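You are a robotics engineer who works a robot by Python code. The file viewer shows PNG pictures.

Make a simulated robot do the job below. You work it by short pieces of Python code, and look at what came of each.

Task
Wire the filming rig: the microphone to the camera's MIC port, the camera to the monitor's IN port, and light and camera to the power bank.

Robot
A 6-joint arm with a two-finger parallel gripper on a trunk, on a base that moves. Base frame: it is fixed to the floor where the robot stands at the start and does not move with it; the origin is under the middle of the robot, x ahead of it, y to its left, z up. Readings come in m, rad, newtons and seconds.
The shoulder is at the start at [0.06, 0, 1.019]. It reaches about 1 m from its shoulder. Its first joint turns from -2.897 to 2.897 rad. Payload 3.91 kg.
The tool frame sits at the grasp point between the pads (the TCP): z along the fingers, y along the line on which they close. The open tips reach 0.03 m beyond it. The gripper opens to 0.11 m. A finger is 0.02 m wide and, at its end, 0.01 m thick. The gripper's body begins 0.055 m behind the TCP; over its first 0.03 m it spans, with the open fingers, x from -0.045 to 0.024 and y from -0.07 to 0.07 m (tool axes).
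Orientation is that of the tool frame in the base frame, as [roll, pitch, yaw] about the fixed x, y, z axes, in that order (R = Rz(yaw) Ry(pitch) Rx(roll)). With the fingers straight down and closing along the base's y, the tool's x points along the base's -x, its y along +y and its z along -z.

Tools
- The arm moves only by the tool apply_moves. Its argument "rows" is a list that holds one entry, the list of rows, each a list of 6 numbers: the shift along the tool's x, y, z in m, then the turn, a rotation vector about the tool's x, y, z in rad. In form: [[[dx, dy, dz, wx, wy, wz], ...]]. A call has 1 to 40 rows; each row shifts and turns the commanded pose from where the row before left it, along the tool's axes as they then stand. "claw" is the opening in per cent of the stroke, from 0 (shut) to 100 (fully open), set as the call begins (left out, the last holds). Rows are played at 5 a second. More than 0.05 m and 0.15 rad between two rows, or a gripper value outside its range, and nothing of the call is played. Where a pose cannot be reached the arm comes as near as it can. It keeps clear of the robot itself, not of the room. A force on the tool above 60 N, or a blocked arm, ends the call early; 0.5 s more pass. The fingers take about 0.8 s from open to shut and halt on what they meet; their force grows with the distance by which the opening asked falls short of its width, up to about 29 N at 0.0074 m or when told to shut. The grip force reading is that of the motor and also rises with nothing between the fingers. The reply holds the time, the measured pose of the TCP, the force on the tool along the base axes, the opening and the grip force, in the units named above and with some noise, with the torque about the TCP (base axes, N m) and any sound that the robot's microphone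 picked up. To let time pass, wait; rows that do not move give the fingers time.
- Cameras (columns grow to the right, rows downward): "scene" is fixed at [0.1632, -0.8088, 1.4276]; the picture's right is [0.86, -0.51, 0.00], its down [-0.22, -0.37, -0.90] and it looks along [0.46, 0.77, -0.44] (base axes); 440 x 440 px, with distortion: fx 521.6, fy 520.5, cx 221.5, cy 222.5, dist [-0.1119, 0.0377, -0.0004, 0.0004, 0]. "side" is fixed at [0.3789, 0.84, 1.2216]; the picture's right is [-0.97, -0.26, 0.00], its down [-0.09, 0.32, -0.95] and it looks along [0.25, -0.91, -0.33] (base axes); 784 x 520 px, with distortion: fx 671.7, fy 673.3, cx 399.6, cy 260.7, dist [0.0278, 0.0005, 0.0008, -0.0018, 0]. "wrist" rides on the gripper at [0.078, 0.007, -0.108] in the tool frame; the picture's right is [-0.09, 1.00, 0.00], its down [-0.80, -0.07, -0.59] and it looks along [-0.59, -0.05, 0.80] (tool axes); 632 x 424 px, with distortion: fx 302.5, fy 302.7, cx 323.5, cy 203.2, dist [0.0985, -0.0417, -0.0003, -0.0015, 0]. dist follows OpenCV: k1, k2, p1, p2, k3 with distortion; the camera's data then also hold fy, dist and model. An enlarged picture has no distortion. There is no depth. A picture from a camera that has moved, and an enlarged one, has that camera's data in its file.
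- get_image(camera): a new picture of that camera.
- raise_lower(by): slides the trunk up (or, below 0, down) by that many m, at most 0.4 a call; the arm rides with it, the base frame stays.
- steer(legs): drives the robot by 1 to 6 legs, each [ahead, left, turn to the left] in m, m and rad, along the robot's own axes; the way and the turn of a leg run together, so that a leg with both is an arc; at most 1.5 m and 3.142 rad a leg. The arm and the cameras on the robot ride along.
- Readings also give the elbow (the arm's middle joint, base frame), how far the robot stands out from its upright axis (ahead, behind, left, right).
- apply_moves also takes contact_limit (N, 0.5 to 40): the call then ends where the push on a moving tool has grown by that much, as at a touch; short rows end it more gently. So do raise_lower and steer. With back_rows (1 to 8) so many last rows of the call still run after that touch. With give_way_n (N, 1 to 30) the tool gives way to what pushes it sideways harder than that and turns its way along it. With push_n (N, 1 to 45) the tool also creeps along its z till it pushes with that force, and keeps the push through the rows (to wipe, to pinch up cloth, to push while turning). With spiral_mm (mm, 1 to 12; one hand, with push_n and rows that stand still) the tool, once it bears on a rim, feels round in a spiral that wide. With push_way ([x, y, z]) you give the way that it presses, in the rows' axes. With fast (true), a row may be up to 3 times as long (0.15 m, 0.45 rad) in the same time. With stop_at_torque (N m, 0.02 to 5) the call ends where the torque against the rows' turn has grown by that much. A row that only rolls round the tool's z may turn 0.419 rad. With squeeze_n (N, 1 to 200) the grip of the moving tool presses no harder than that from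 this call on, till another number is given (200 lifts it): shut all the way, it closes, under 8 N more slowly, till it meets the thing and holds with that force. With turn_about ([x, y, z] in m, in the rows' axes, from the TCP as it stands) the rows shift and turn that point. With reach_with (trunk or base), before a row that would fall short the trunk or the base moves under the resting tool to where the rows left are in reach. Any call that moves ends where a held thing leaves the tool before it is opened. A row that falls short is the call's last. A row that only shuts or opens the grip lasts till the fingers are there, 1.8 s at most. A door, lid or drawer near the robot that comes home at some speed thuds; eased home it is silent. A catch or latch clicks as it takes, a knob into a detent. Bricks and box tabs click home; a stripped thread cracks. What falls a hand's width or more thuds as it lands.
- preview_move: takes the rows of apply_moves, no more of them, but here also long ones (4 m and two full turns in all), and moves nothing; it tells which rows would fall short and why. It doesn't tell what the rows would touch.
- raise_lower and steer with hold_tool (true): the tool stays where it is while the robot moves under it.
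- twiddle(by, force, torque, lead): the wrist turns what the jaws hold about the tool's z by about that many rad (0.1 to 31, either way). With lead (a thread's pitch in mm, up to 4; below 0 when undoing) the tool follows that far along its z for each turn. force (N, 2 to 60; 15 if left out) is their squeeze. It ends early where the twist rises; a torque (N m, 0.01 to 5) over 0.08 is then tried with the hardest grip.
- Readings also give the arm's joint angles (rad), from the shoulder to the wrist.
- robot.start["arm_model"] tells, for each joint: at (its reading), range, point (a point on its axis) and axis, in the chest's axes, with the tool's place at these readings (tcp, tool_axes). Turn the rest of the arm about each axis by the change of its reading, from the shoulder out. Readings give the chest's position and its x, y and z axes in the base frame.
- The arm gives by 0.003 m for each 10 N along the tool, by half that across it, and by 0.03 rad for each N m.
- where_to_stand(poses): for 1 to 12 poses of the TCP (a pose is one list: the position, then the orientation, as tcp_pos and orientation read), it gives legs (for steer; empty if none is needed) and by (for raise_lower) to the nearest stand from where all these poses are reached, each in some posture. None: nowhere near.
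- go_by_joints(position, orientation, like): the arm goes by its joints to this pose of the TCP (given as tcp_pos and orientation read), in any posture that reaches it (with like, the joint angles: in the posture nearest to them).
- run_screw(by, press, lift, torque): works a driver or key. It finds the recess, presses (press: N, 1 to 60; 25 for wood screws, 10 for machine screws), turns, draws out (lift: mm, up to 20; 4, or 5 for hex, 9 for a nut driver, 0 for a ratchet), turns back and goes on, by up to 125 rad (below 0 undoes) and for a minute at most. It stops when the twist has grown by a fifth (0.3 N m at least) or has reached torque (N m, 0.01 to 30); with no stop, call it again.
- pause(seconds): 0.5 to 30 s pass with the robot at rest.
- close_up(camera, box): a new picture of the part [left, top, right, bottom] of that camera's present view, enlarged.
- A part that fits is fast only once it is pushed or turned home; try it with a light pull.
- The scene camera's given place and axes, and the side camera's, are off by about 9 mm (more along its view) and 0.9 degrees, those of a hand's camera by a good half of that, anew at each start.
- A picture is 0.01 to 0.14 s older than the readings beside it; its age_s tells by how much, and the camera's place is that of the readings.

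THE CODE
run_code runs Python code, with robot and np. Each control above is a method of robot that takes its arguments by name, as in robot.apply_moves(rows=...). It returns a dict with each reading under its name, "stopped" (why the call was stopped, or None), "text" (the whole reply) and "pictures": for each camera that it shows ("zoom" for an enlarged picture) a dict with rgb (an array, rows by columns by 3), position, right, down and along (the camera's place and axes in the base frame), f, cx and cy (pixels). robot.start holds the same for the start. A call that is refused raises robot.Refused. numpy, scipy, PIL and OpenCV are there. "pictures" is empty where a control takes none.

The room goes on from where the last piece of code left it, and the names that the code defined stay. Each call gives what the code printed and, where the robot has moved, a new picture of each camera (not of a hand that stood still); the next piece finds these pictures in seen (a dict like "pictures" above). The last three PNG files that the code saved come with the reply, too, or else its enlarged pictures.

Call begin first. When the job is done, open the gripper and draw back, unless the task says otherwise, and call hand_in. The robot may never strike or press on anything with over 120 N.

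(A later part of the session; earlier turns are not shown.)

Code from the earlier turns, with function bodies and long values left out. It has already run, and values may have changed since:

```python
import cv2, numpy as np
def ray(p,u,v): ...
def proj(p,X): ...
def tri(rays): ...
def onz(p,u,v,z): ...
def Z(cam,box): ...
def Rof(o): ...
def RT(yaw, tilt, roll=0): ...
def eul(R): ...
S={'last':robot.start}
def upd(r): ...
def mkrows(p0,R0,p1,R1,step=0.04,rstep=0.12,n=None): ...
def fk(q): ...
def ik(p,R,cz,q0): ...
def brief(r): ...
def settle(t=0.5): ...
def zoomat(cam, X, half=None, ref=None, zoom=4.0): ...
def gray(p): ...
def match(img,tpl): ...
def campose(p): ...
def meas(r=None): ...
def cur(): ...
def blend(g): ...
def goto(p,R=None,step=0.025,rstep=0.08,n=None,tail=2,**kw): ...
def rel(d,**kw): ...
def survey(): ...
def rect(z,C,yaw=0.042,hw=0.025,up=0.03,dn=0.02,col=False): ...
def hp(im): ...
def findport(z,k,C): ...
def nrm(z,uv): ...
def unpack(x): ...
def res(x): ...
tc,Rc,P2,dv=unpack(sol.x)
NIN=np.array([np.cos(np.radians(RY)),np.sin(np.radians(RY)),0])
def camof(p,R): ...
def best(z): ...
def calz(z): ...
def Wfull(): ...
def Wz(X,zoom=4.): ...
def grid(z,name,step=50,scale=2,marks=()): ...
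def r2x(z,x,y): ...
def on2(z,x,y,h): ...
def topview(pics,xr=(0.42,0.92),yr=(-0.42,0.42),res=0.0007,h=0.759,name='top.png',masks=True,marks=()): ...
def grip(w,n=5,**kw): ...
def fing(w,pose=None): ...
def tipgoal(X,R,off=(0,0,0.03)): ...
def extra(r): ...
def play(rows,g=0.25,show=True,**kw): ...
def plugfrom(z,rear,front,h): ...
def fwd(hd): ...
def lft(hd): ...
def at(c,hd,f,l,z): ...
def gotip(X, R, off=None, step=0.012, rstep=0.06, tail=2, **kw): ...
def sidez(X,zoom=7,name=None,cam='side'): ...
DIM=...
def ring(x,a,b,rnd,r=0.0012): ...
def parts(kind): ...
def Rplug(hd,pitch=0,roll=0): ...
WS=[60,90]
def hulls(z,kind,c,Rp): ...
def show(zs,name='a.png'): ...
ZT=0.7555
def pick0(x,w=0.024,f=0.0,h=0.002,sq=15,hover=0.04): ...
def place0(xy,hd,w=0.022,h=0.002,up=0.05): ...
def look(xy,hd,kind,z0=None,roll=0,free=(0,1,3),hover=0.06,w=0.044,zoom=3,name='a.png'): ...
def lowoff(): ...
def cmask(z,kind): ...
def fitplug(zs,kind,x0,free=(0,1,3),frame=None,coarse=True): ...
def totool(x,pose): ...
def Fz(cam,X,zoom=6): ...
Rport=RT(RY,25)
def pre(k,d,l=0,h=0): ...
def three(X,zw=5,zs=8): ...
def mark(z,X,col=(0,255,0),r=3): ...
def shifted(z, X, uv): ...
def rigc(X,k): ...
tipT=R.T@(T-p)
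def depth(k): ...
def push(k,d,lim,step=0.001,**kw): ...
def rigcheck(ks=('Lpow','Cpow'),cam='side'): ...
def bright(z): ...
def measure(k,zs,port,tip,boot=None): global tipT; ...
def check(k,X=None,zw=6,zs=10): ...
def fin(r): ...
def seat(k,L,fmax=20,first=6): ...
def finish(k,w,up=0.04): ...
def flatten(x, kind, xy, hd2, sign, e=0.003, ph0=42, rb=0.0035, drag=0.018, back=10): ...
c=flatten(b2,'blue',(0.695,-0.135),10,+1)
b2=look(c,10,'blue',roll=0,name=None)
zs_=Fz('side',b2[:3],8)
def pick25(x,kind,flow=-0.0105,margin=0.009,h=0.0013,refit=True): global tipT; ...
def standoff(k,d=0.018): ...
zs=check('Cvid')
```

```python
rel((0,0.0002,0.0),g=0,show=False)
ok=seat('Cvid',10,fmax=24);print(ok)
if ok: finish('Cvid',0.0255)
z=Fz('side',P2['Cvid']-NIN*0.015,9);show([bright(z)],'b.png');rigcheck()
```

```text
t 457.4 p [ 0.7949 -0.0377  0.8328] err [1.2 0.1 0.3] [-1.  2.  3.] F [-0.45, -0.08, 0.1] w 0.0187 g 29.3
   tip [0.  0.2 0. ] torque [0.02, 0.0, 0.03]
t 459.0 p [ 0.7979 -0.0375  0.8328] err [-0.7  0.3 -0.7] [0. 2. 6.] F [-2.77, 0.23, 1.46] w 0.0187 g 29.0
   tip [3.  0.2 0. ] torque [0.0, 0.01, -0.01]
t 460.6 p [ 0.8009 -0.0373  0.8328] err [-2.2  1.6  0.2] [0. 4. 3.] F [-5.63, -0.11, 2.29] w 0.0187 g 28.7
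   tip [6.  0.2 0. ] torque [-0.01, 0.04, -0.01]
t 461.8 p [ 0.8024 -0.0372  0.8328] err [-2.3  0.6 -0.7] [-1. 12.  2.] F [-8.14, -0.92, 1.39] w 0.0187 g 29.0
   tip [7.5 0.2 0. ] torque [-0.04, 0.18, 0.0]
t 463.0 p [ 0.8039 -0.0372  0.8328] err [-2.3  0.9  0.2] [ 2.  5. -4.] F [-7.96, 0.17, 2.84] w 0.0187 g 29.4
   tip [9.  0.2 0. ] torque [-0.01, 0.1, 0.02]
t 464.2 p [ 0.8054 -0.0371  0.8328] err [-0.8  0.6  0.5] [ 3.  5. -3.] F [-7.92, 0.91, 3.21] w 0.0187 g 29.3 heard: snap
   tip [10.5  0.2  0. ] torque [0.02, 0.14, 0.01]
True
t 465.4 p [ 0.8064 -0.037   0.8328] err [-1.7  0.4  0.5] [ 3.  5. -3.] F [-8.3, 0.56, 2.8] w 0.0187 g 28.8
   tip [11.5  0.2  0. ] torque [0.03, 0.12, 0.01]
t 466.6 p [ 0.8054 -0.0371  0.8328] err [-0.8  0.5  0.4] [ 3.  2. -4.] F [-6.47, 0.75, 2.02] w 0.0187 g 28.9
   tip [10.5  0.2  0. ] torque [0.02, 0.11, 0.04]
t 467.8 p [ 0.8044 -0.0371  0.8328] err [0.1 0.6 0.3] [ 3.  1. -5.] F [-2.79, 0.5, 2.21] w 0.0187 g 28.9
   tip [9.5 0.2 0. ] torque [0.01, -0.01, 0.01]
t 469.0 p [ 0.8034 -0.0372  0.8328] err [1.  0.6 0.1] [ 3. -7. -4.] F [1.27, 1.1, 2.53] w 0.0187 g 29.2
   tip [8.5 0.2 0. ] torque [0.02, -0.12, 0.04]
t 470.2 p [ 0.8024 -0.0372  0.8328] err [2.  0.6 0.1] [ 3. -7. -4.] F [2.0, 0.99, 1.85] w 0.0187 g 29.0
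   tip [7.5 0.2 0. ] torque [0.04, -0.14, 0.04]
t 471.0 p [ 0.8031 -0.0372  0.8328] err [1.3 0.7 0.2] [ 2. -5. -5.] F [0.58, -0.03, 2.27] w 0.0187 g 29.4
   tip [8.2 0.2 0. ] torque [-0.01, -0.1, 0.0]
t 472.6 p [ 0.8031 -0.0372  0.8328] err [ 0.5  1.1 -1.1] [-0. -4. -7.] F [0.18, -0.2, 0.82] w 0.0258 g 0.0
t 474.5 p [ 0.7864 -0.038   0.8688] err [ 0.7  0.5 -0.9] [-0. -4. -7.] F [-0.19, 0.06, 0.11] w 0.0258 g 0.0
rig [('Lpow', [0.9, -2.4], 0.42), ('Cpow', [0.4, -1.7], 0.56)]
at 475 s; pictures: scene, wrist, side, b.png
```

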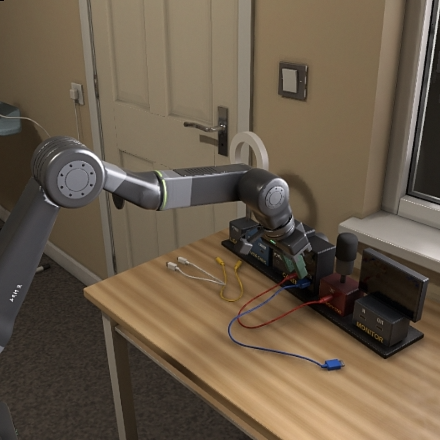

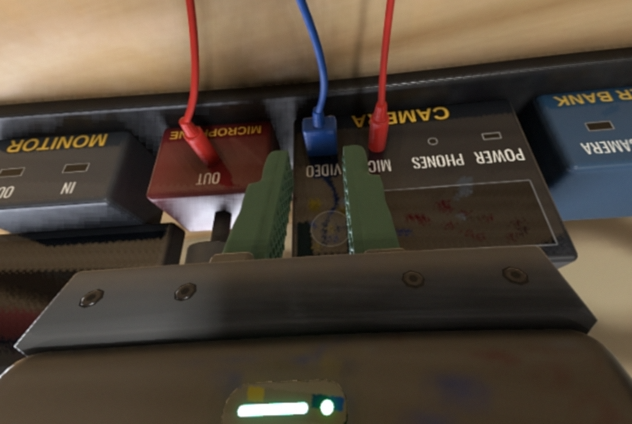

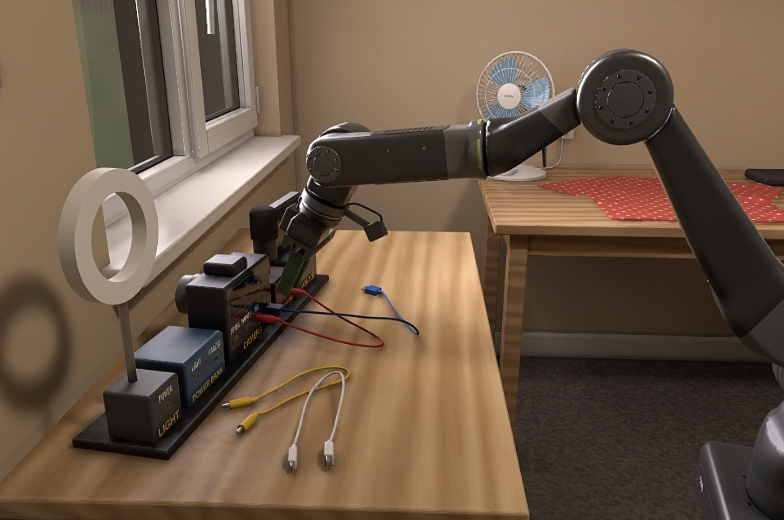

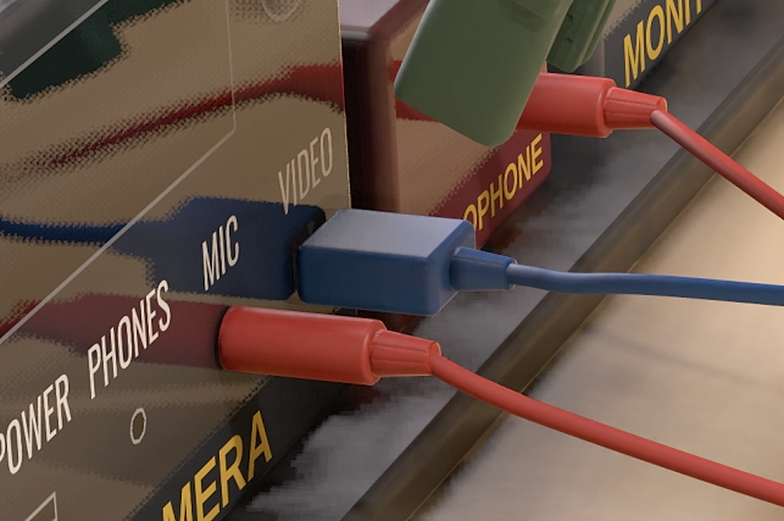

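```python
def home(k,fmax=14,n=8):
    for i in range(n):
        r=push(k,0.001,10,step=0.0005)
        if fin(r)>fmax or r['stopped']: break
def unload(k,w,up=0.04):
    for i in range(10):
        r=push(k,-0.001,10,step=0.0005)
        if fin(r)<1.0: break
    play([[0.]*6]*4,claw=w/0.11*100,g=0)
    p,R=cur();goto(p-R[:,2]*up,step=0.006)
gotip(pre('Cvid',-0.0085,0.0002,0.0002),Rport,off=tipT,step=0.005,g=0)
play([[0.]*6]*6,claw=0,g=0)
home('Cvid');unload('Cvid',0.0255)
z=Fz('side',P2['Cvid']-NIN*0.015,9);show([bright(z)],'b.png');rigcheck()
gotip((0.75,-0.12,0.87),RT(0,15),step=0.02,show=False)
b1=look((0.728,-0.252),-25,'blue',name='a.png')
```

```text
t 476.6 p [ 0.8033 -0.0372  0.833 ] err [-0.4 -0.5 -1. ] [ 3.  1. -0.] F [0.06, -0.1, -0.3] w 0.0258 g 0.1
t 478.4 p [ 0.8033 -0.0372  0.833 ] err [-1.3 -0.4 -1. ] [3. 3. 2.] F [-0.71, 0.07, 0.0] w 0.019 g 29.0
t 479.6 p [ 0.8043 -0.0371  0.833 ] err [-2.1 -0.5 -0.8] [ 2.  9. -0.] F [-6.58, -0.03, -0.06] w 0.019 g 28.9
   tip [9.5 0.2 0.2] torque [-0.02, 0.17, -0.01]
t 480.8 p [ 0.8053 -0.0371  0.833 ] err [-2.8 -0.3 -0.7] [ 1.  9. -1.] F [-7.71, -1.27, 0.35] w 0.019 g 28.3
   tip [10.5  0.2  0.2] torque [-0.02, 0.22, -0.01]
t 482.0 p [ 0.8063 -0.037   0.833 ] err [-3.  -1.4 -0.3] [ 4. 11.  1.] F [-9.19, 0.05, 0.83] w 0.019 g 28.7
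   tip [11.5  0.2  0.2] torque [0.02, 0.17, 0.03]
t 483.2 p [ 0.8073 -0.037   0.833 ] err [-3.9 -1.3 -0.2] [ 2. 14. -0.] F [-11.44, -0.32, 0.1] w 0.019 g 29.1
   tip [12.5  0.2  0.2] torque [0.01, 0.28, -0.02]
t 484.4 p [ 0.8083 -0.0369  0.833 ] err [-4.9 -1.5 -0.2] [ 3. 15.  1.] F [-12.5, 1.94, 1.52] w 0.019 g 28.9
   tip [13.5  0.2  0.2] torque [0.0, 0.25, 0.02]
t 485.6 p [ 0.8093 -0.0369  0.833 ] err [-5.6 -1.3 -0. ] [ 4. 20. -0.] F [-17.19, 0.22, 1.09] w 0.019 g 29.9
   tip [14.5  0.2  0.2] torque [0.01, 0.37, 0.0]
t 486.8 p [ 0.8083 -0.0369  0.833 ] err [-4.6 -1.3 -0. ] [ 2. 19. -1.] F [-16.85, 0.43, 0.83] w 0.019 g 28.9
   tip [13.5  0.2  0.2] torque [0.0, 0.39, -0.04]
t 488.0 p [ 0.8073 -0.037   0.833 ] err [-3.7 -1.1 -0.1] [ 2. 17. -2.] F [-15.32, -0.74, 0.64] w 0.019 g 29.3
   tip [12.5  0.2  0.2] torque [-0.05, 0.3, -0.12]
t 489.2 p [ 0.8063 -0.037   0.833 ] err [-2.7 -1.1 -0.2] [-0. 13. -3.] F [-11.65, -1.11, 0.65] w 0.019 g 28.8
   tip [11.5  0.2  0.2] torque [-0.02, 0.26, -0.07]
t 490.4 p [ 0.8053 -0.0371  0.833 ] err [-1.8 -1.1 -0.4] [ 3.  9. -2.] F [-7.85, -0.07, 0.96] w 0.019 g 29.4
   tip [10.5  0.2  0.2] torque [0.0, 0.18, -0.07]
t 491.6 p [ 0.8043 -0.0371  0.833 ] err [-0.9 -1.  -0.5] [ 1.  6. -2.] F [-5.33, -1.4, 0.37] w 0.019 g 28.8
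   tip [9.5 0.2 0.2] torque [-0.05, 0.14, -0.09]
t 492.8 p [ 0.8033 -0.0372  0.833 ] err [ 0.1 -0.9 -0.5] [ 1.  6. -2.] F [-4.85, -1.46, 0.03] w 0.019 g 29.0
   tip [8.5 0.2 0.2] torque [-0.02, 0.08, -0.08]
t 494.0 p [ 0.8023 -0.0372  0.833 ] err [ 1.  -0.9 -0.6] [-1.  2. -4.] F [-0.72, -1.23, -0.29] w 0.019 g 29.1
   tip [7.5 0.2 0.2] torque [-0.03, 0.08, -0.08]
t 495.4 p [ 0.8023 -0.0372  0.833 ] err [ 0.5  0.4 -1. ] [-1.  2. -4.] F [0.14, -0.79, -0.19] w 0.0258 g 0.0
t 497.3 p [ 0.7857 -0.0379  0.8691] err [ 0.8  1.3 -0.5] [-1.  2. -4.] F [-0.12, 0.3, 0.52] w 0.0258 g 0.0
rig [('Lpow', [0.6, -2.5], 0.42), ('Cpow', [0.2, -1.7], 0.56)]
blue [  0.7271  -0.2469   0.761  -19.743    0.       0.    ] score 0.91
at 502 s; pictures: scene, wrist, side, b.png, a.png
```

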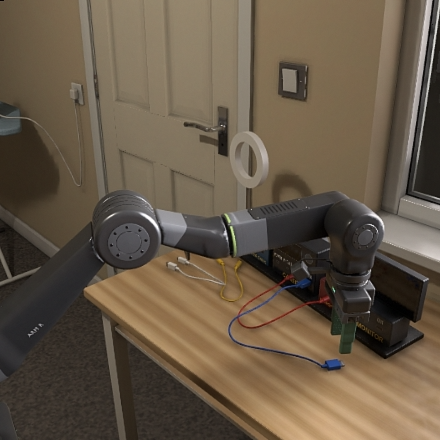

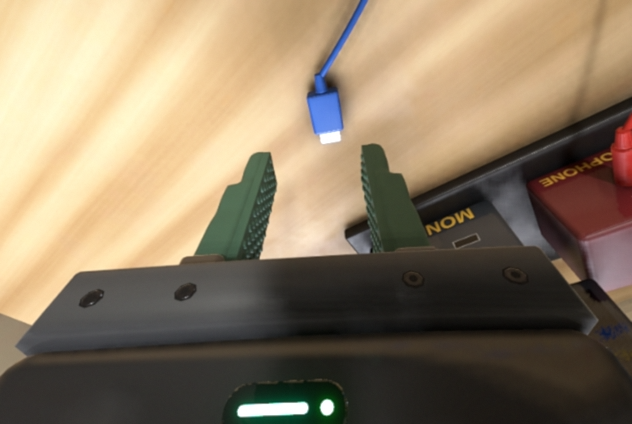

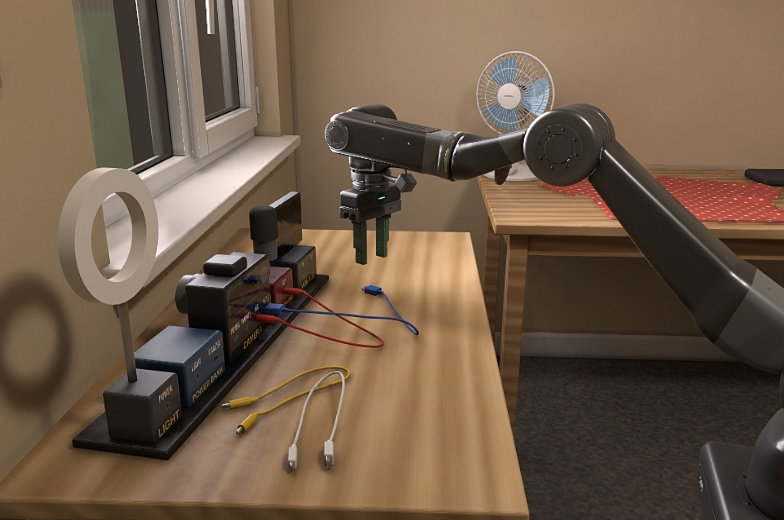

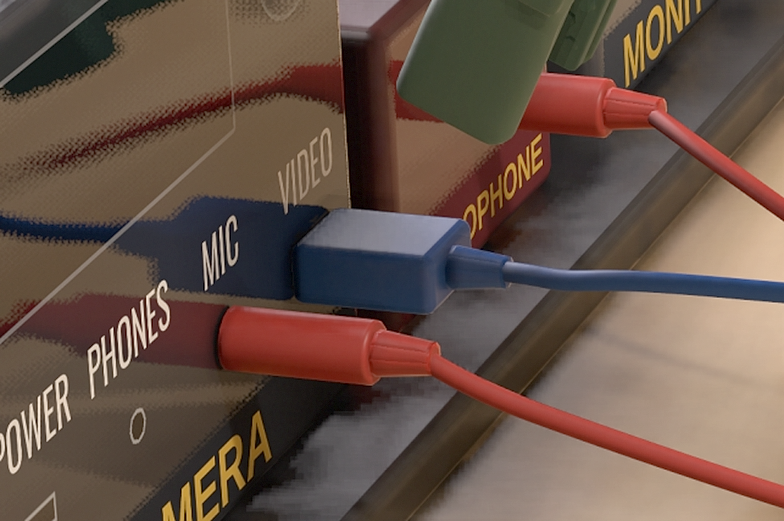

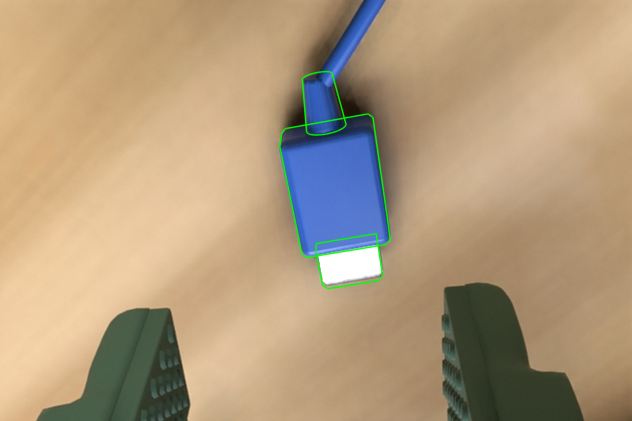

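```python
if pick25(b1,'blue'):
    gotip((0.77,-0.235,0.81),RT(-5,25),off=tipT,step=0.01)
    gotip(pre('Min',0.04),Rport,off=tipT,step=0.008)
    zs=standoff('Min')
```

```text
t 505.4 p [ 0.7122 -0.2413  0.7921] err [ 0.7  0.9 -0.8] [ 0.  5. -1.] F [0.84, 0.23, 1.11] w 0.0289 g 0.0
t 507.2 p [ 0.7123 -0.2412  0.792 ] err [ 0.4  0.7 -0.6] [ 0.  3. -1.] F [0.13, 0.0, 2.55] w 0.0188 g 28.8
t 508.5 p [ 0.7121 -0.241   0.8219] err [-0.8  0.8 -0.6] [ 0.  3. -0.] F [0.01, 0.01, 0.56] w 0.0188 g 29.0
t 510.0 p [ 0.7324 -0.2324  0.8399] err [ 1.6  1.  -1.6] [ 2. -9.  1.] F [0.11, -0.02, -0.47] w 0.0188 g 28.4
t 511.7 p [ 0.7637 -0.2061  0.8343] err [0.6 1.7 1.2] [ 0.  2. -3.] F [0.52, 0.13, -0.23] w 0.0188 g 29.1
t 513.0 p [ 0.7851 -0.2051  0.8339] err [-1.6  0.7 -0.5] [ 0.  2. -3.] F [0.35, -0.2, -0.19] w 0.0188 g 28.8
[array([328., 294.]), array([308., 251.]), array([275., 192.])]
at 513 s; pictures: scene, wrist, side, c.png, a.png, b.png
```

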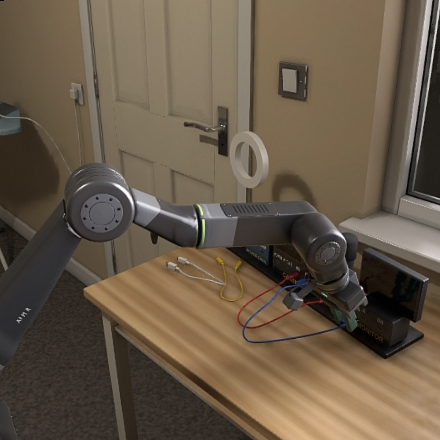

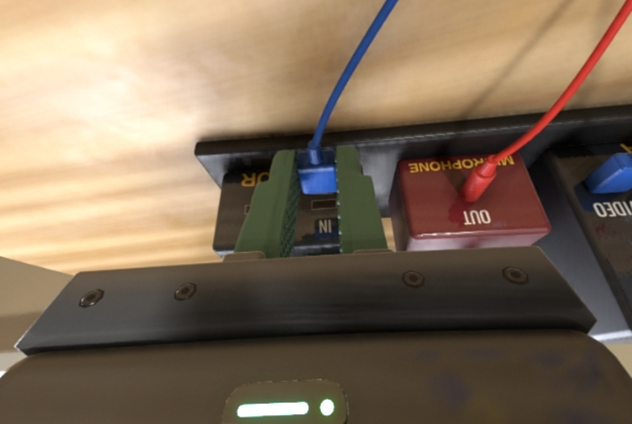

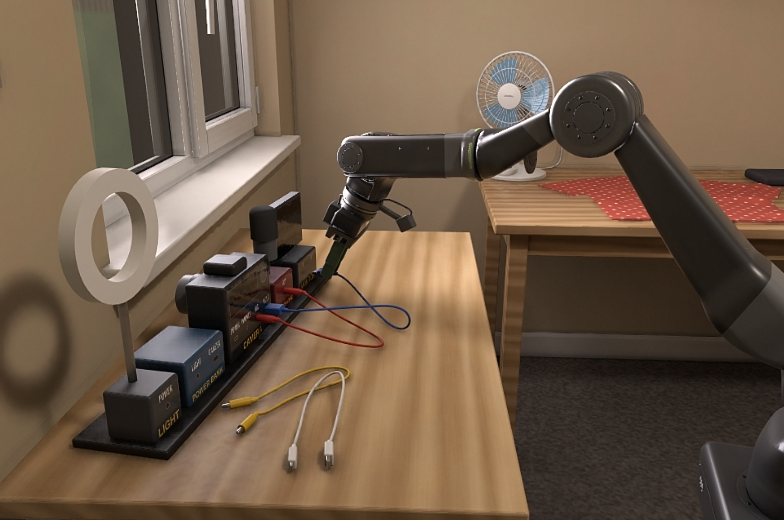

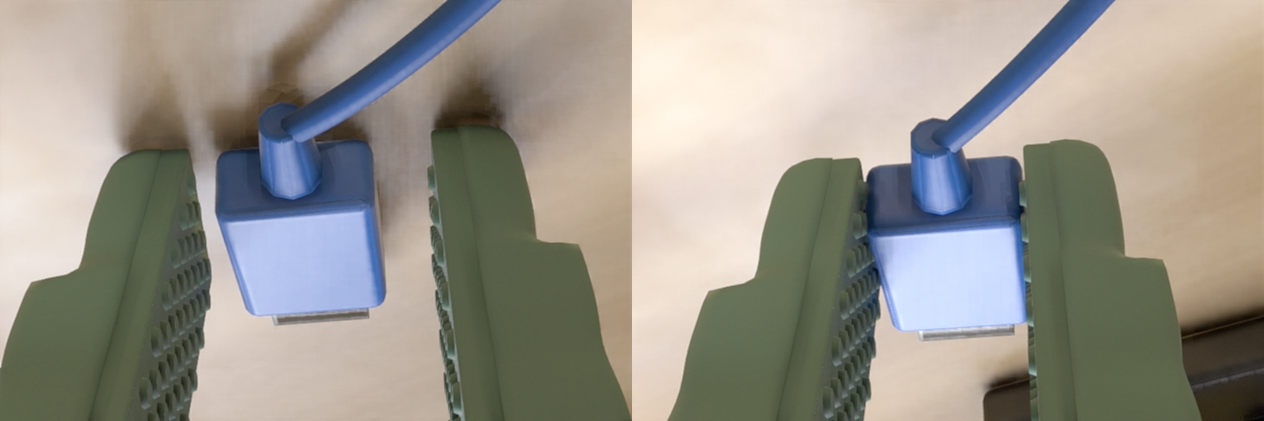

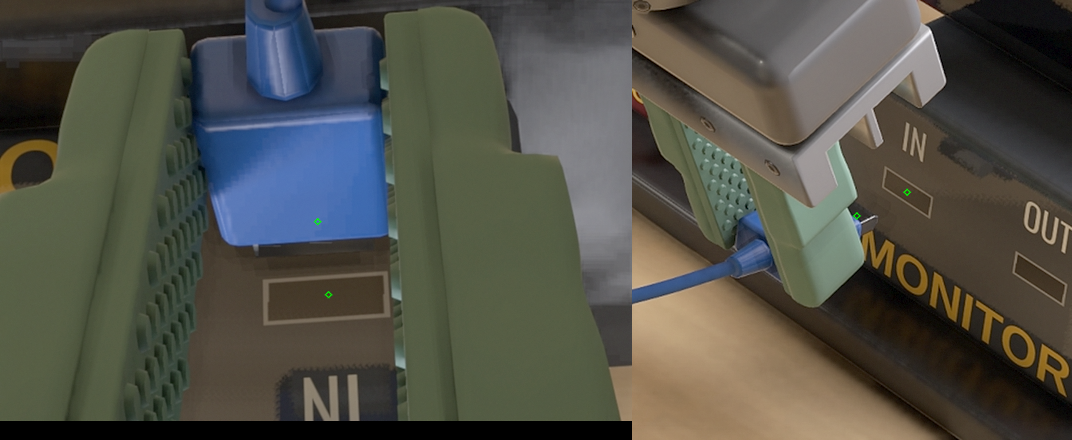

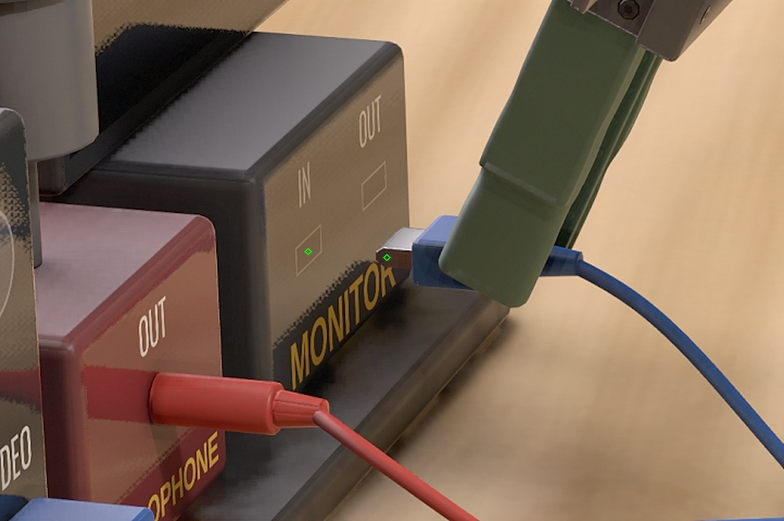

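```python
measure('Min',zs,[(326,298),(309,251),(276,193)],[(315,245),(386,247),None],[None,(580,264),(103,263)])
gotip(pre('Min',0.003),Rport,off=tipT,step=0.003,g=0)
zs=check('Min')
```

```text
tip [-18.0599   0.041    2.2861] [0.0001, 0.0001]
boot [-62.616    0.9213   2.0893] [0.0008, 0.0008] len 44.565188603894136 yaw -1.1318809880793195 pitch 0.2530521297984308
tipT [-0.023   0.0009  0.0415]
t 514.7 p [ 0.8001 -0.2043  0.8316] err [-0.8  0.5 -0.8] [-2. -4. -1.] F [0.51, 0.0, 0.01] w 0.0188 g 28.8
pred port [array([312., 240.]), array([367., 254.]), array([235., 210.])] pred tip [array([309., 225.]), array([383., 255.]), array([225., 215.])]
at 515 s; pictures: scene, wrist, side, a.png, b.png
```

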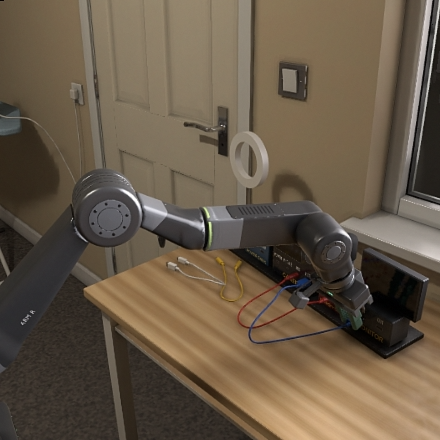

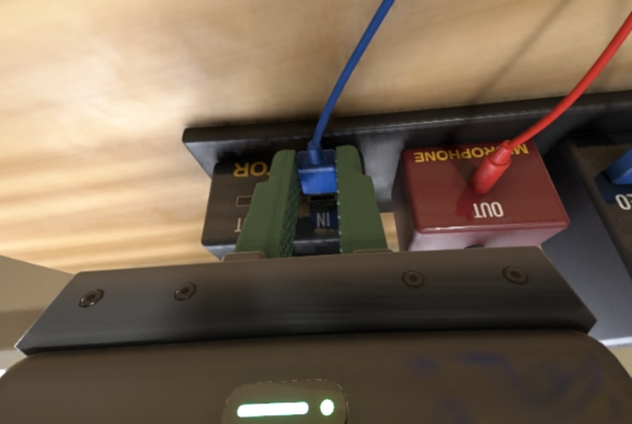

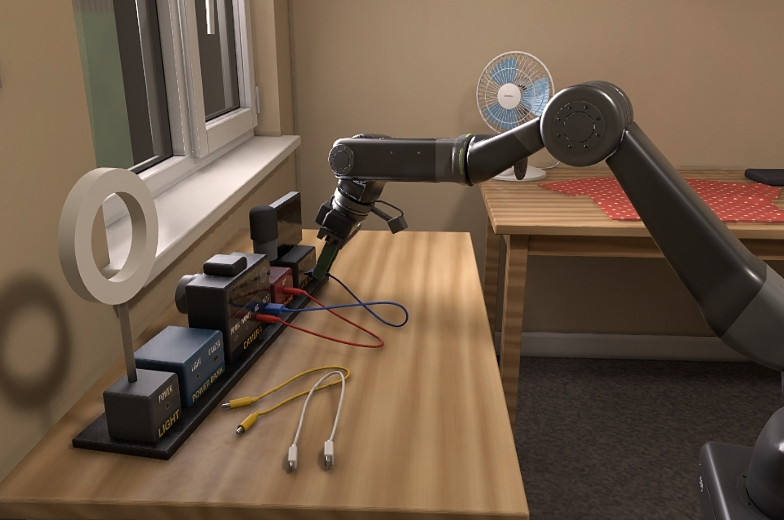

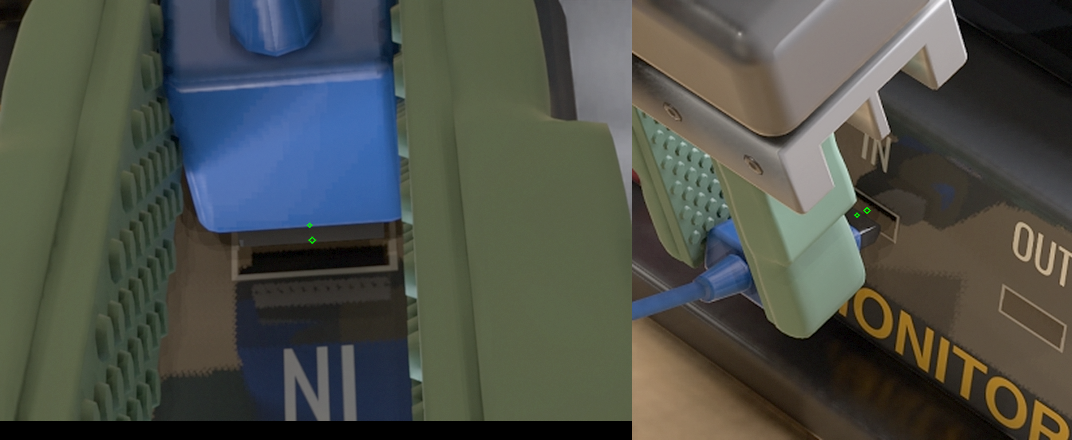

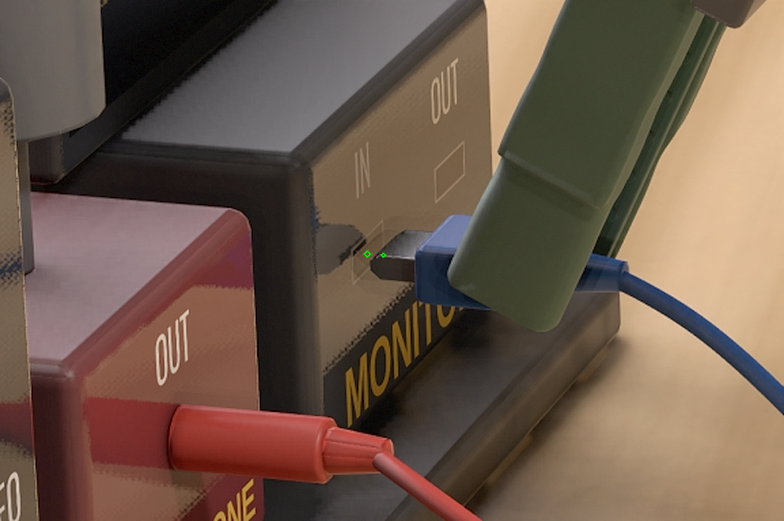

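```python
ok=seat('Min',10,fmax=20);print(ok)
if ok: home('Min',fmax=12.5);unload('Min',0.027)
z=Fz('side',P2['Min']-NIN*0.015+[0,0.03,0],9);show([bright(z)],'b.png');rigcheck(('Lpow','Cpow','Mout'))
```

```text
t 516.3 p [ 0.8031 -0.2042  0.8316] err [-1.  -0.6 -0.9] [-1. -2. -0.] F [-0.57, 0.04, -1.45] w 0.0188 g 29.2
   tip [ 0. -0.  0.] torque [0.0, 0.04, 0.01]
t 517.9 p [ 0.8061 -0.204   0.8316] err [-1.8  0.9 -1. ] [-4.  0. -6.] F [-3.41, -0.26, -0.81] w 0.0188 g 28.8
   tip [ 3. -0.  0.] torque [-0.04, 0.11, 0.0]
t 519.5 p [ 0.8091 -0.2038  0.8316] err [-2.7 -0.5 -0.8] [-3.  4. -4.] F [-6.61, 0.57, -0.53] w 0.0188 g 29.1
   tip [ 6. -0.  0.] torque [0.0, 0.2, 0.04]
t 520.7 p [ 0.8106 -0.2038  0.8316] err [-3.8 -0.7 -0.9] [-2.  4. -2.] F [-8.62, 0.58, -0.68] w 0.0188 g 28.8
   tip [ 7.5 -0.   0. ] torque [-0.02, 0.22, 0.05]
t 521.9 p [ 0.8121 -0.2037  0.8316] err [-4.8 -0.7 -0.8] [-2.  6. -2.] F [-10.48, 0.2, -0.08] w 0.0188 g 29.3
   tip [ 9. -0.  0.] torque [0.02, 0.24, 0.06]
t 523.1 p [ 0.8136 -0.2036  0.8316] err [-2.5  0.2 -1.3] [-4.  3. -4.] F [-6.9, -1.45, 0.39] w 0.0188 g 29.0 heard: snap
   tip [10.5 -0.   0. ] torque [-0.01, 0.17, -0.02]
True
t 524.3 p [ 0.8146 -0.2035  0.8316] err [-3.5 -0.5  0.5] [-1.  7. -1.] F [-7.99, 0.91, -1.34] w 0.0188 g 29.1
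   tip [11.5 -0.   0. ] torque [0.02, 0.24, 0.08]
t 525.5 p [ 0.8156 -0.2035  0.8316] err [-4.1 -0.5  0.4] [0. 8. 1.] F [-9.44, 1.74, -0.44] w 0.0188 g 28.9
   tip [12.5 -0.   0. ] torque [0.04, 0.26, 0.06]
t 526.7 p [ 0.8166 -0.2034  0.8316] err [-5.  -0.6  0.5] [ 0.  9. -0.] F [-14.84, 2.01, 1.73] w 0.0188 g 29.2
   tip [13.5 -0.   0. ] torque [0.05, 0.31, 0.05]
t 527.9 p [ 0.8156 -0.2035  0.8316] err [-4.  -0.5  0.4] [-1.  7. -2.] F [-11.25, 1.58, 1.8] w 0.0188 g 28.6
   tip [12.5 -0.   0. ] torque [0.05, 0.26, 0.03]
t 529.1 p [ 0.8146 -0.2035  0.8316] err [-3.  -0.5  0.5] [-0. 10. -1.] F [-11.11, 1.78, 0.52] w 0.0188 g 28.3
   tip [11.5 -0.   0. ] torque [0.03, 0.28, 0.03]
t 530.3 p [ 0.8136 -0.2036  0.8316] err [-2.1 -0.4  0.4] [ 1.  5. -1.] F [-7.08, 1.53, 0.01] w 0.0188 g 28.9
   tip [10.5 -0.   0. ] torque [0.02, 0.19, 0.01]
t 531.5 p [ 0.8126 -0.2036  0.8316] err [-1.2 -0.4  0.2] [-3.  0. -3.] F [-3.04, 0.98, 0.41] w 0.0188 g 29.2
   tip [ 9.5 -0.   0. ] torque [0.01, 0.08, -0.03]
t 532.7 p [ 0.8116 -0.2037  0.8316] err [-0.3 -0.3  0.1] [-1. -3. -2.] F [0.66, 1.71, -0.11] w 0.0188 g 29.0
   tip [ 8.5 -0.   0. ] torque [0.06, 0.03, -0.01]
t 534.1 p [ 0.8116 -0.2037  0.8316] err [-0.2 -0.5 -0.2] [-1. -1. -2.] F [0.33, 0.49, -0.09] w 0.0269 g 0.0
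t 536.0 p [ 0.7945 -0.2045  0.8674] err [-1.   0.4 -1.5] [-1. -3. -2.] F [-0.03, -0.13, 0.35] w 0.0269 g 0.0
rig [('Lpow', [0.5, -2.6], 0.42), ('Cpow', [-0.0, -1.8], 0.55), ('Mout', [0.9, -1.6], 0.78)]
at 536 s; pictures: scene, wrist, side, b.png
```

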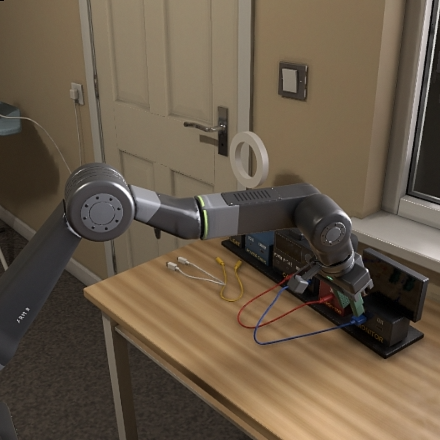

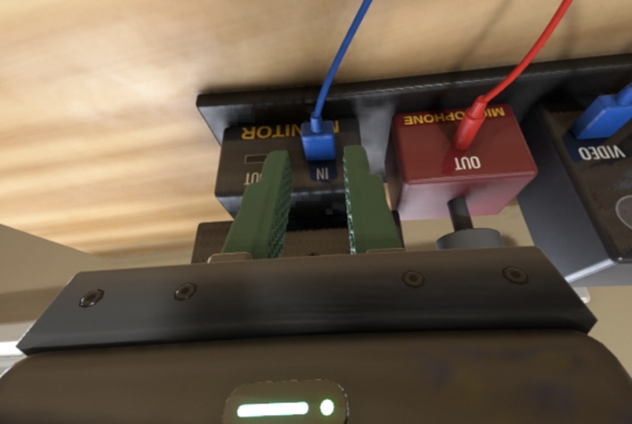

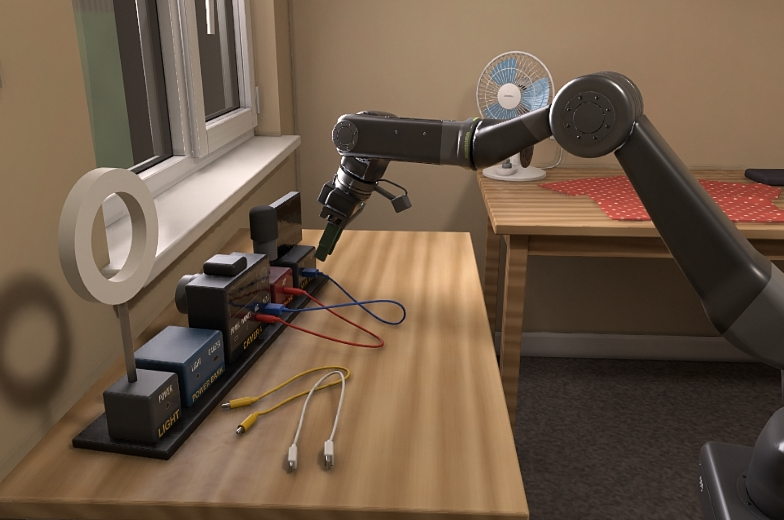

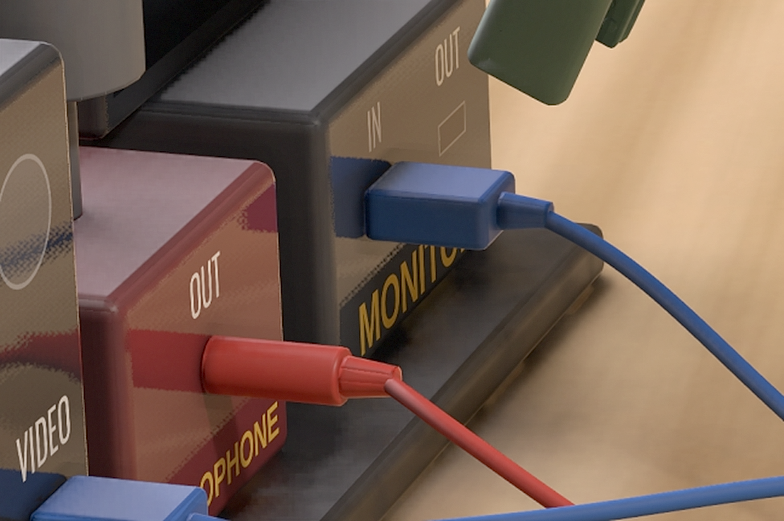

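```python
gotip((0.72,-0.12,0.89),RT(0,10),step=0.025,show=False)
gotip((0.68,0.22,0.83),RT(15,5),step=0.03,claw=100)
wa=Wz((0.645,0.25,0.762),3.5)
gotip((0.645,0.255,0.82),RT(105,0),step=0.03,rstep=0.1)
wb=Wz((0.645,0.25,0.762),3.5)
grid(wa,'a.png');grid(wb,'b.png')
```

```text
t 542.2 p [0.6767 0.2197 0.8644] err [-1.4  1.8  0.2] [ 4. -7.  2.] F [0.29, 0.15, -0.14] w 0.11 g 0.1
t 545.9 p [0.6449 0.2547 0.8538] err [-0.5 -1.3 -2.9] [-2.  2.  5.] F [-0.32, 0.11, -0.06] w 0.11 g 0.1
at 546 s; pictures: scene, wrist, side, a.png, b.png
```

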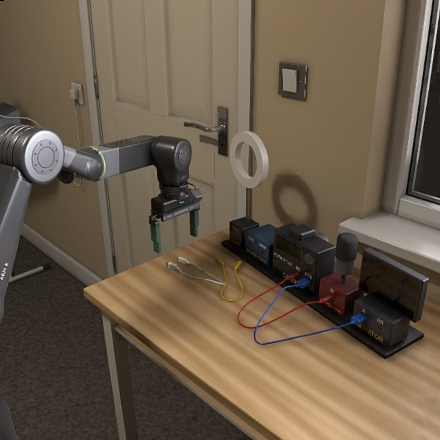

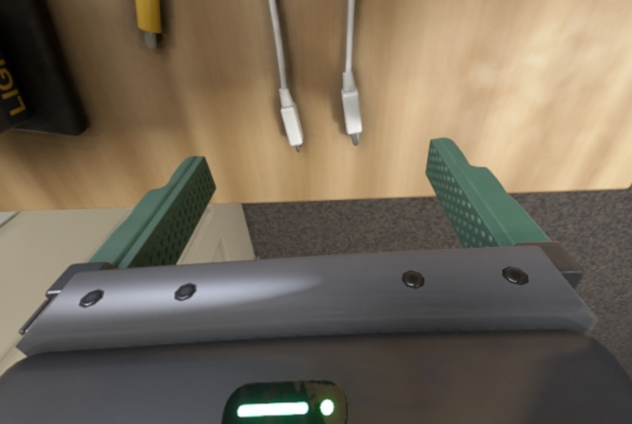

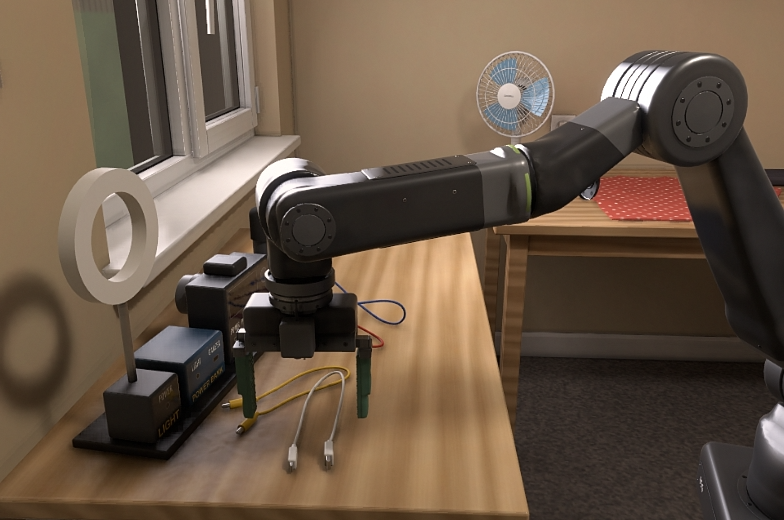

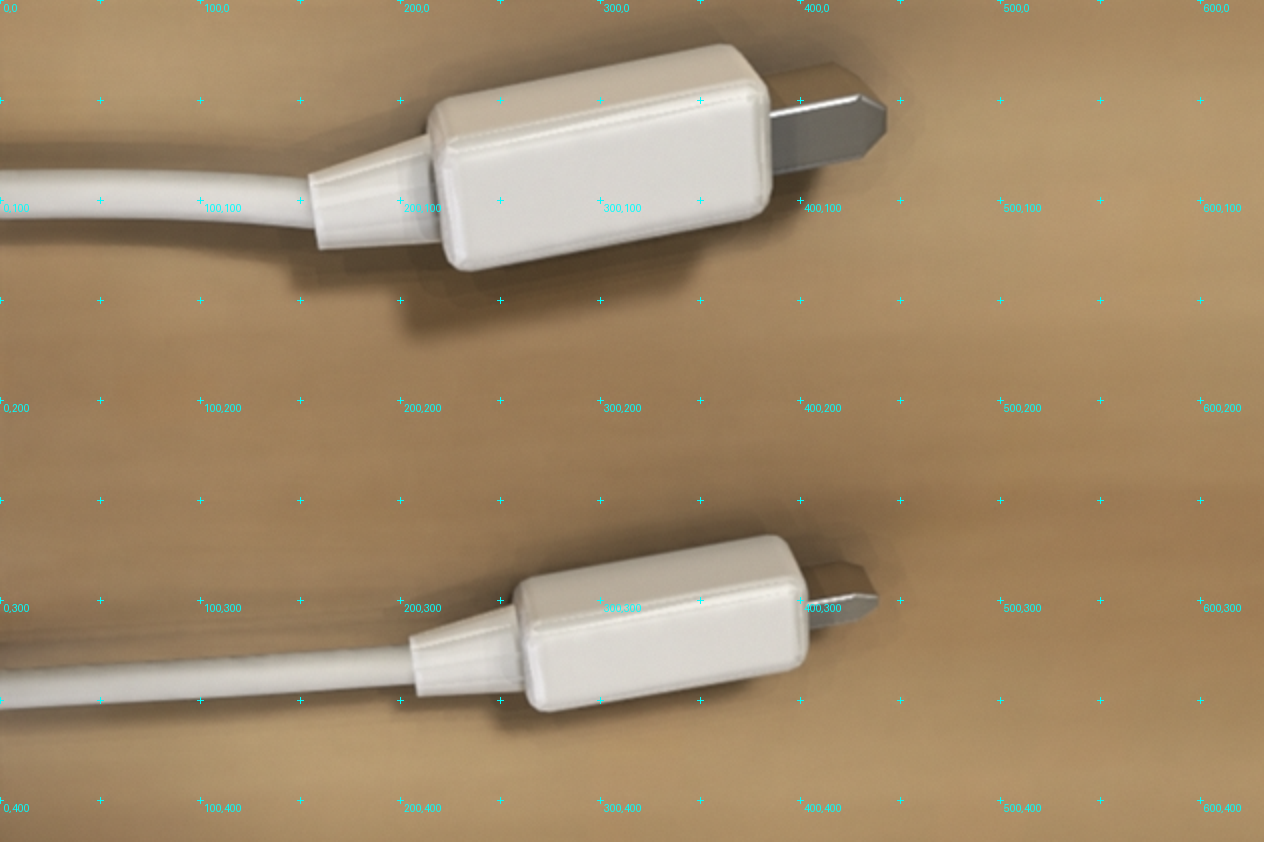

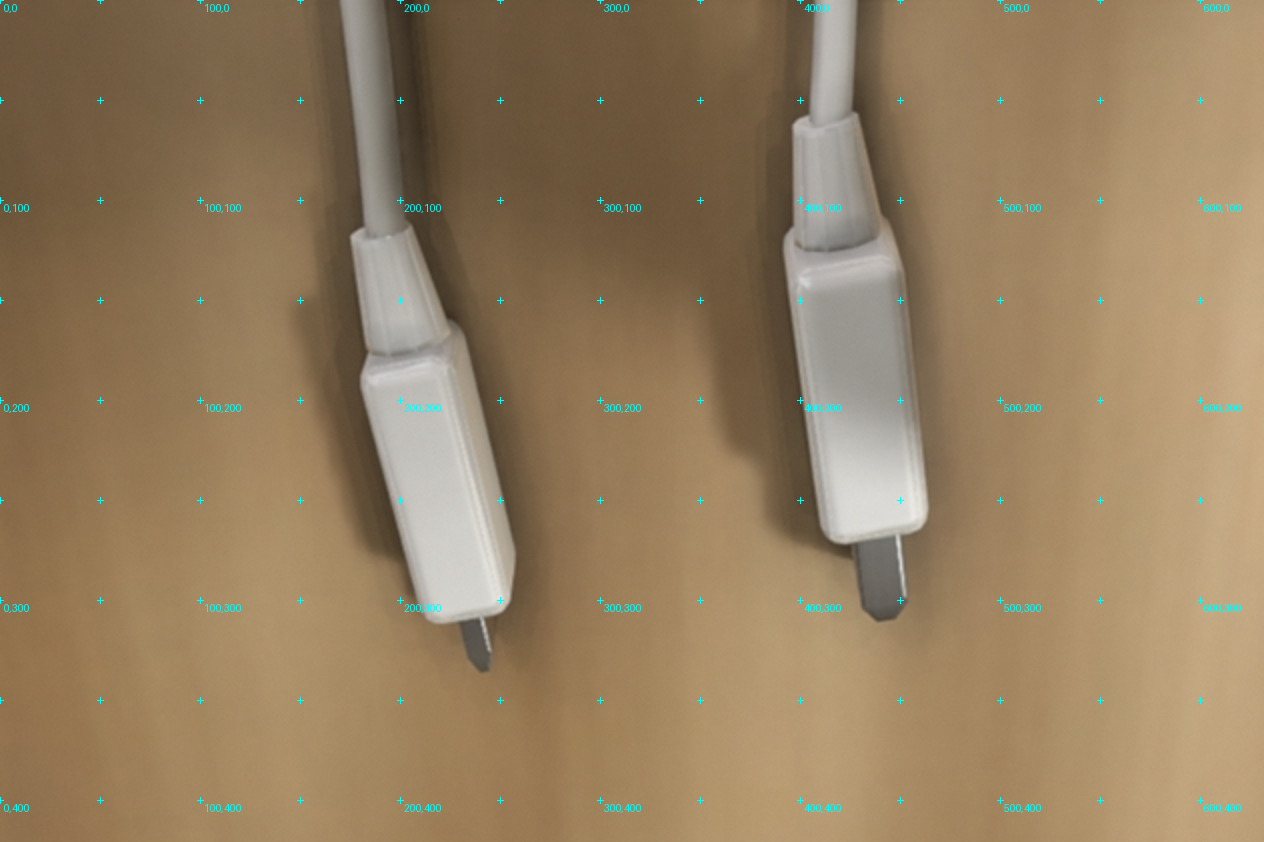

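```python
for nm,hh,pp in [('A',0.7705,[(438,150),(447,272),(768,82),(773,208),(887,118),(313,211)]),('C',0.767,[(523,635),(531,713),(806,580),(809,664),(878,601),(413,665)])]:
    Q=np.array([on2(wa,*a,hh) for a in pp]);a=(Q[0]+Q[1])/2;b=(Q[2]+Q[3])/2
    print(nm,(a+b)/2,'L',np.linalg.norm(a-b),'t',np.linalg.norm(Q[0]-Q[1]),np.linalg.norm(Q[2]-Q[3]),'pin',np.linalg.norm(Q[4]-b),'boot',np.linalg.norm(Q[5]-a))
DIM['wA'].update(L=.024,w=.016,t=.009,pin=(.0095,.012,.0045),boot=(.010,.008,.0056));DIM['wC'].update(L=.024,w=.012,t=.007,pin=(.0065,.0083,.0026),boot=(.010,.0075,.0054))
WS[:]=[45,110]
for z in(wa,wb): z.pop('ov',None)
wA=fitplug([wa,wb],'wA',(0.625,0.243,0.7635,108,0,90),free=(0,1,2,3));wC=fitplug([wa,wb],'wC',(0.663,0.258,0.7615,110,0,90),free=(0,1,2,3));show([wa,wb])
```

```text
A [0.6255 0.242  0.7705] L 0.026100006793420446 t 0.008905165584288676 0.008965196178010058 pin 0.009052764034051336 boot 0.010420518400559294
C [0.6629 0.259  0.767 ] L 0.026048209788688277 t 0.0076938221741042175 0.008054243620363662 pin 0.006472249523301184 boot 0.01080186684999204
wA [  0.6251   0.2415   0.766  110.3702   0.      90.    ] score 0.98
wC [  0.6619   0.2579   0.7649 110.2557   0.      90.    ] score 1.01
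at 546 s; pictures: a.png
```

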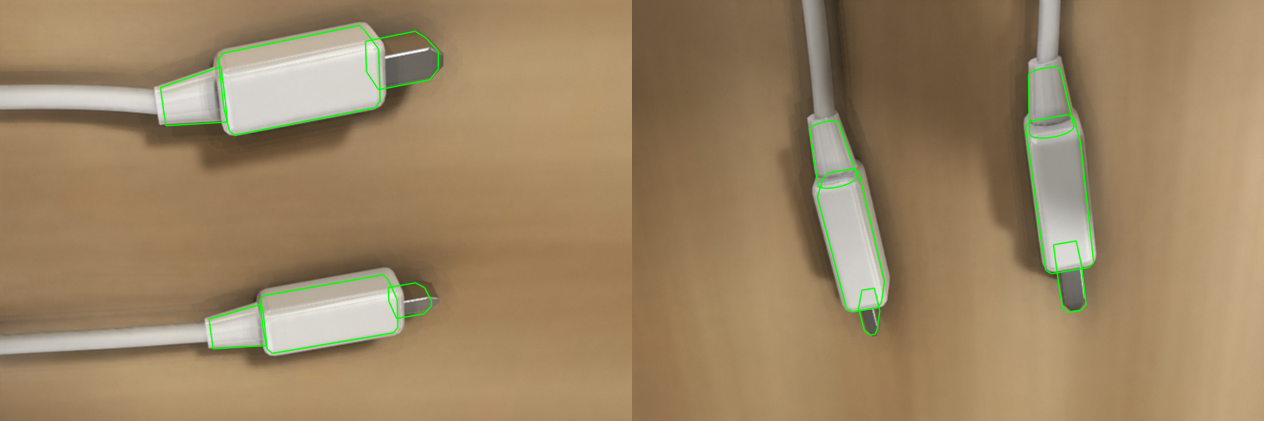

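```python
DIM['wA'].update(L=.026,w=.017,t=.009,pin=(.0095,.012,.0045),boot=(.0105,.008,.0056));DIM['wC'].update(L=.026,w=.0135,t=.008,pin=(.007,.0083,.0026),boot=(.0105,.0078,.0054))
pick0(wA,w=0.022,h=0.004)
gotip((0.622,0.24,0.78),RT(110,0),step=0.008,show=False)
gotip((0.535,0.21,0.78),RT(105,0))
place0((0.533,0.208),105,w=0.02,h=0.004)
wC=look(wC,110,'wC',roll=90,name='a.png')
```

```text
t 549.0 p [0.6252 0.2413 0.7937] err [ 0.2 -1.  -1.3] [ 1. -0.  1.] F [0.13, 0.03, -0.42] w 0.0223 g 0.0
t 551.2 p [0.6252 0.2412 0.7936] err [ 0.3 -0.3 -0.9] [-5.  0.  1.] F [-0.09, -0.08, -0.02] w 0.0088 g 17.9
t 554.4 p [0.5351 0.21   0.8149] err [ 0.3 -0.2  1.8] [-1. -3.  4.] F [0.27, 0.27, -0.06] w 0.0088 g 17.7
t 555.7 p [0.533  0.2082 0.795 ] err [-0.1  0.7  1. ] [-1. -3. -5.] F [0.42, -0.4, -0.39] w 0.0088 g 17.9
t 558.7 p [0.5336 0.2081 0.8449] err [ 2.4 -0.3 -0.9] [-1. -2. -2.] F [-0.51, -0.4, 0.2] w 0.0201 g 0.0
wC [ 0.66    0.2565  0.7622 90.021   0.     90.    ] score 1.02
at 560 s; pictures: scene, wrist, side, a.png
```

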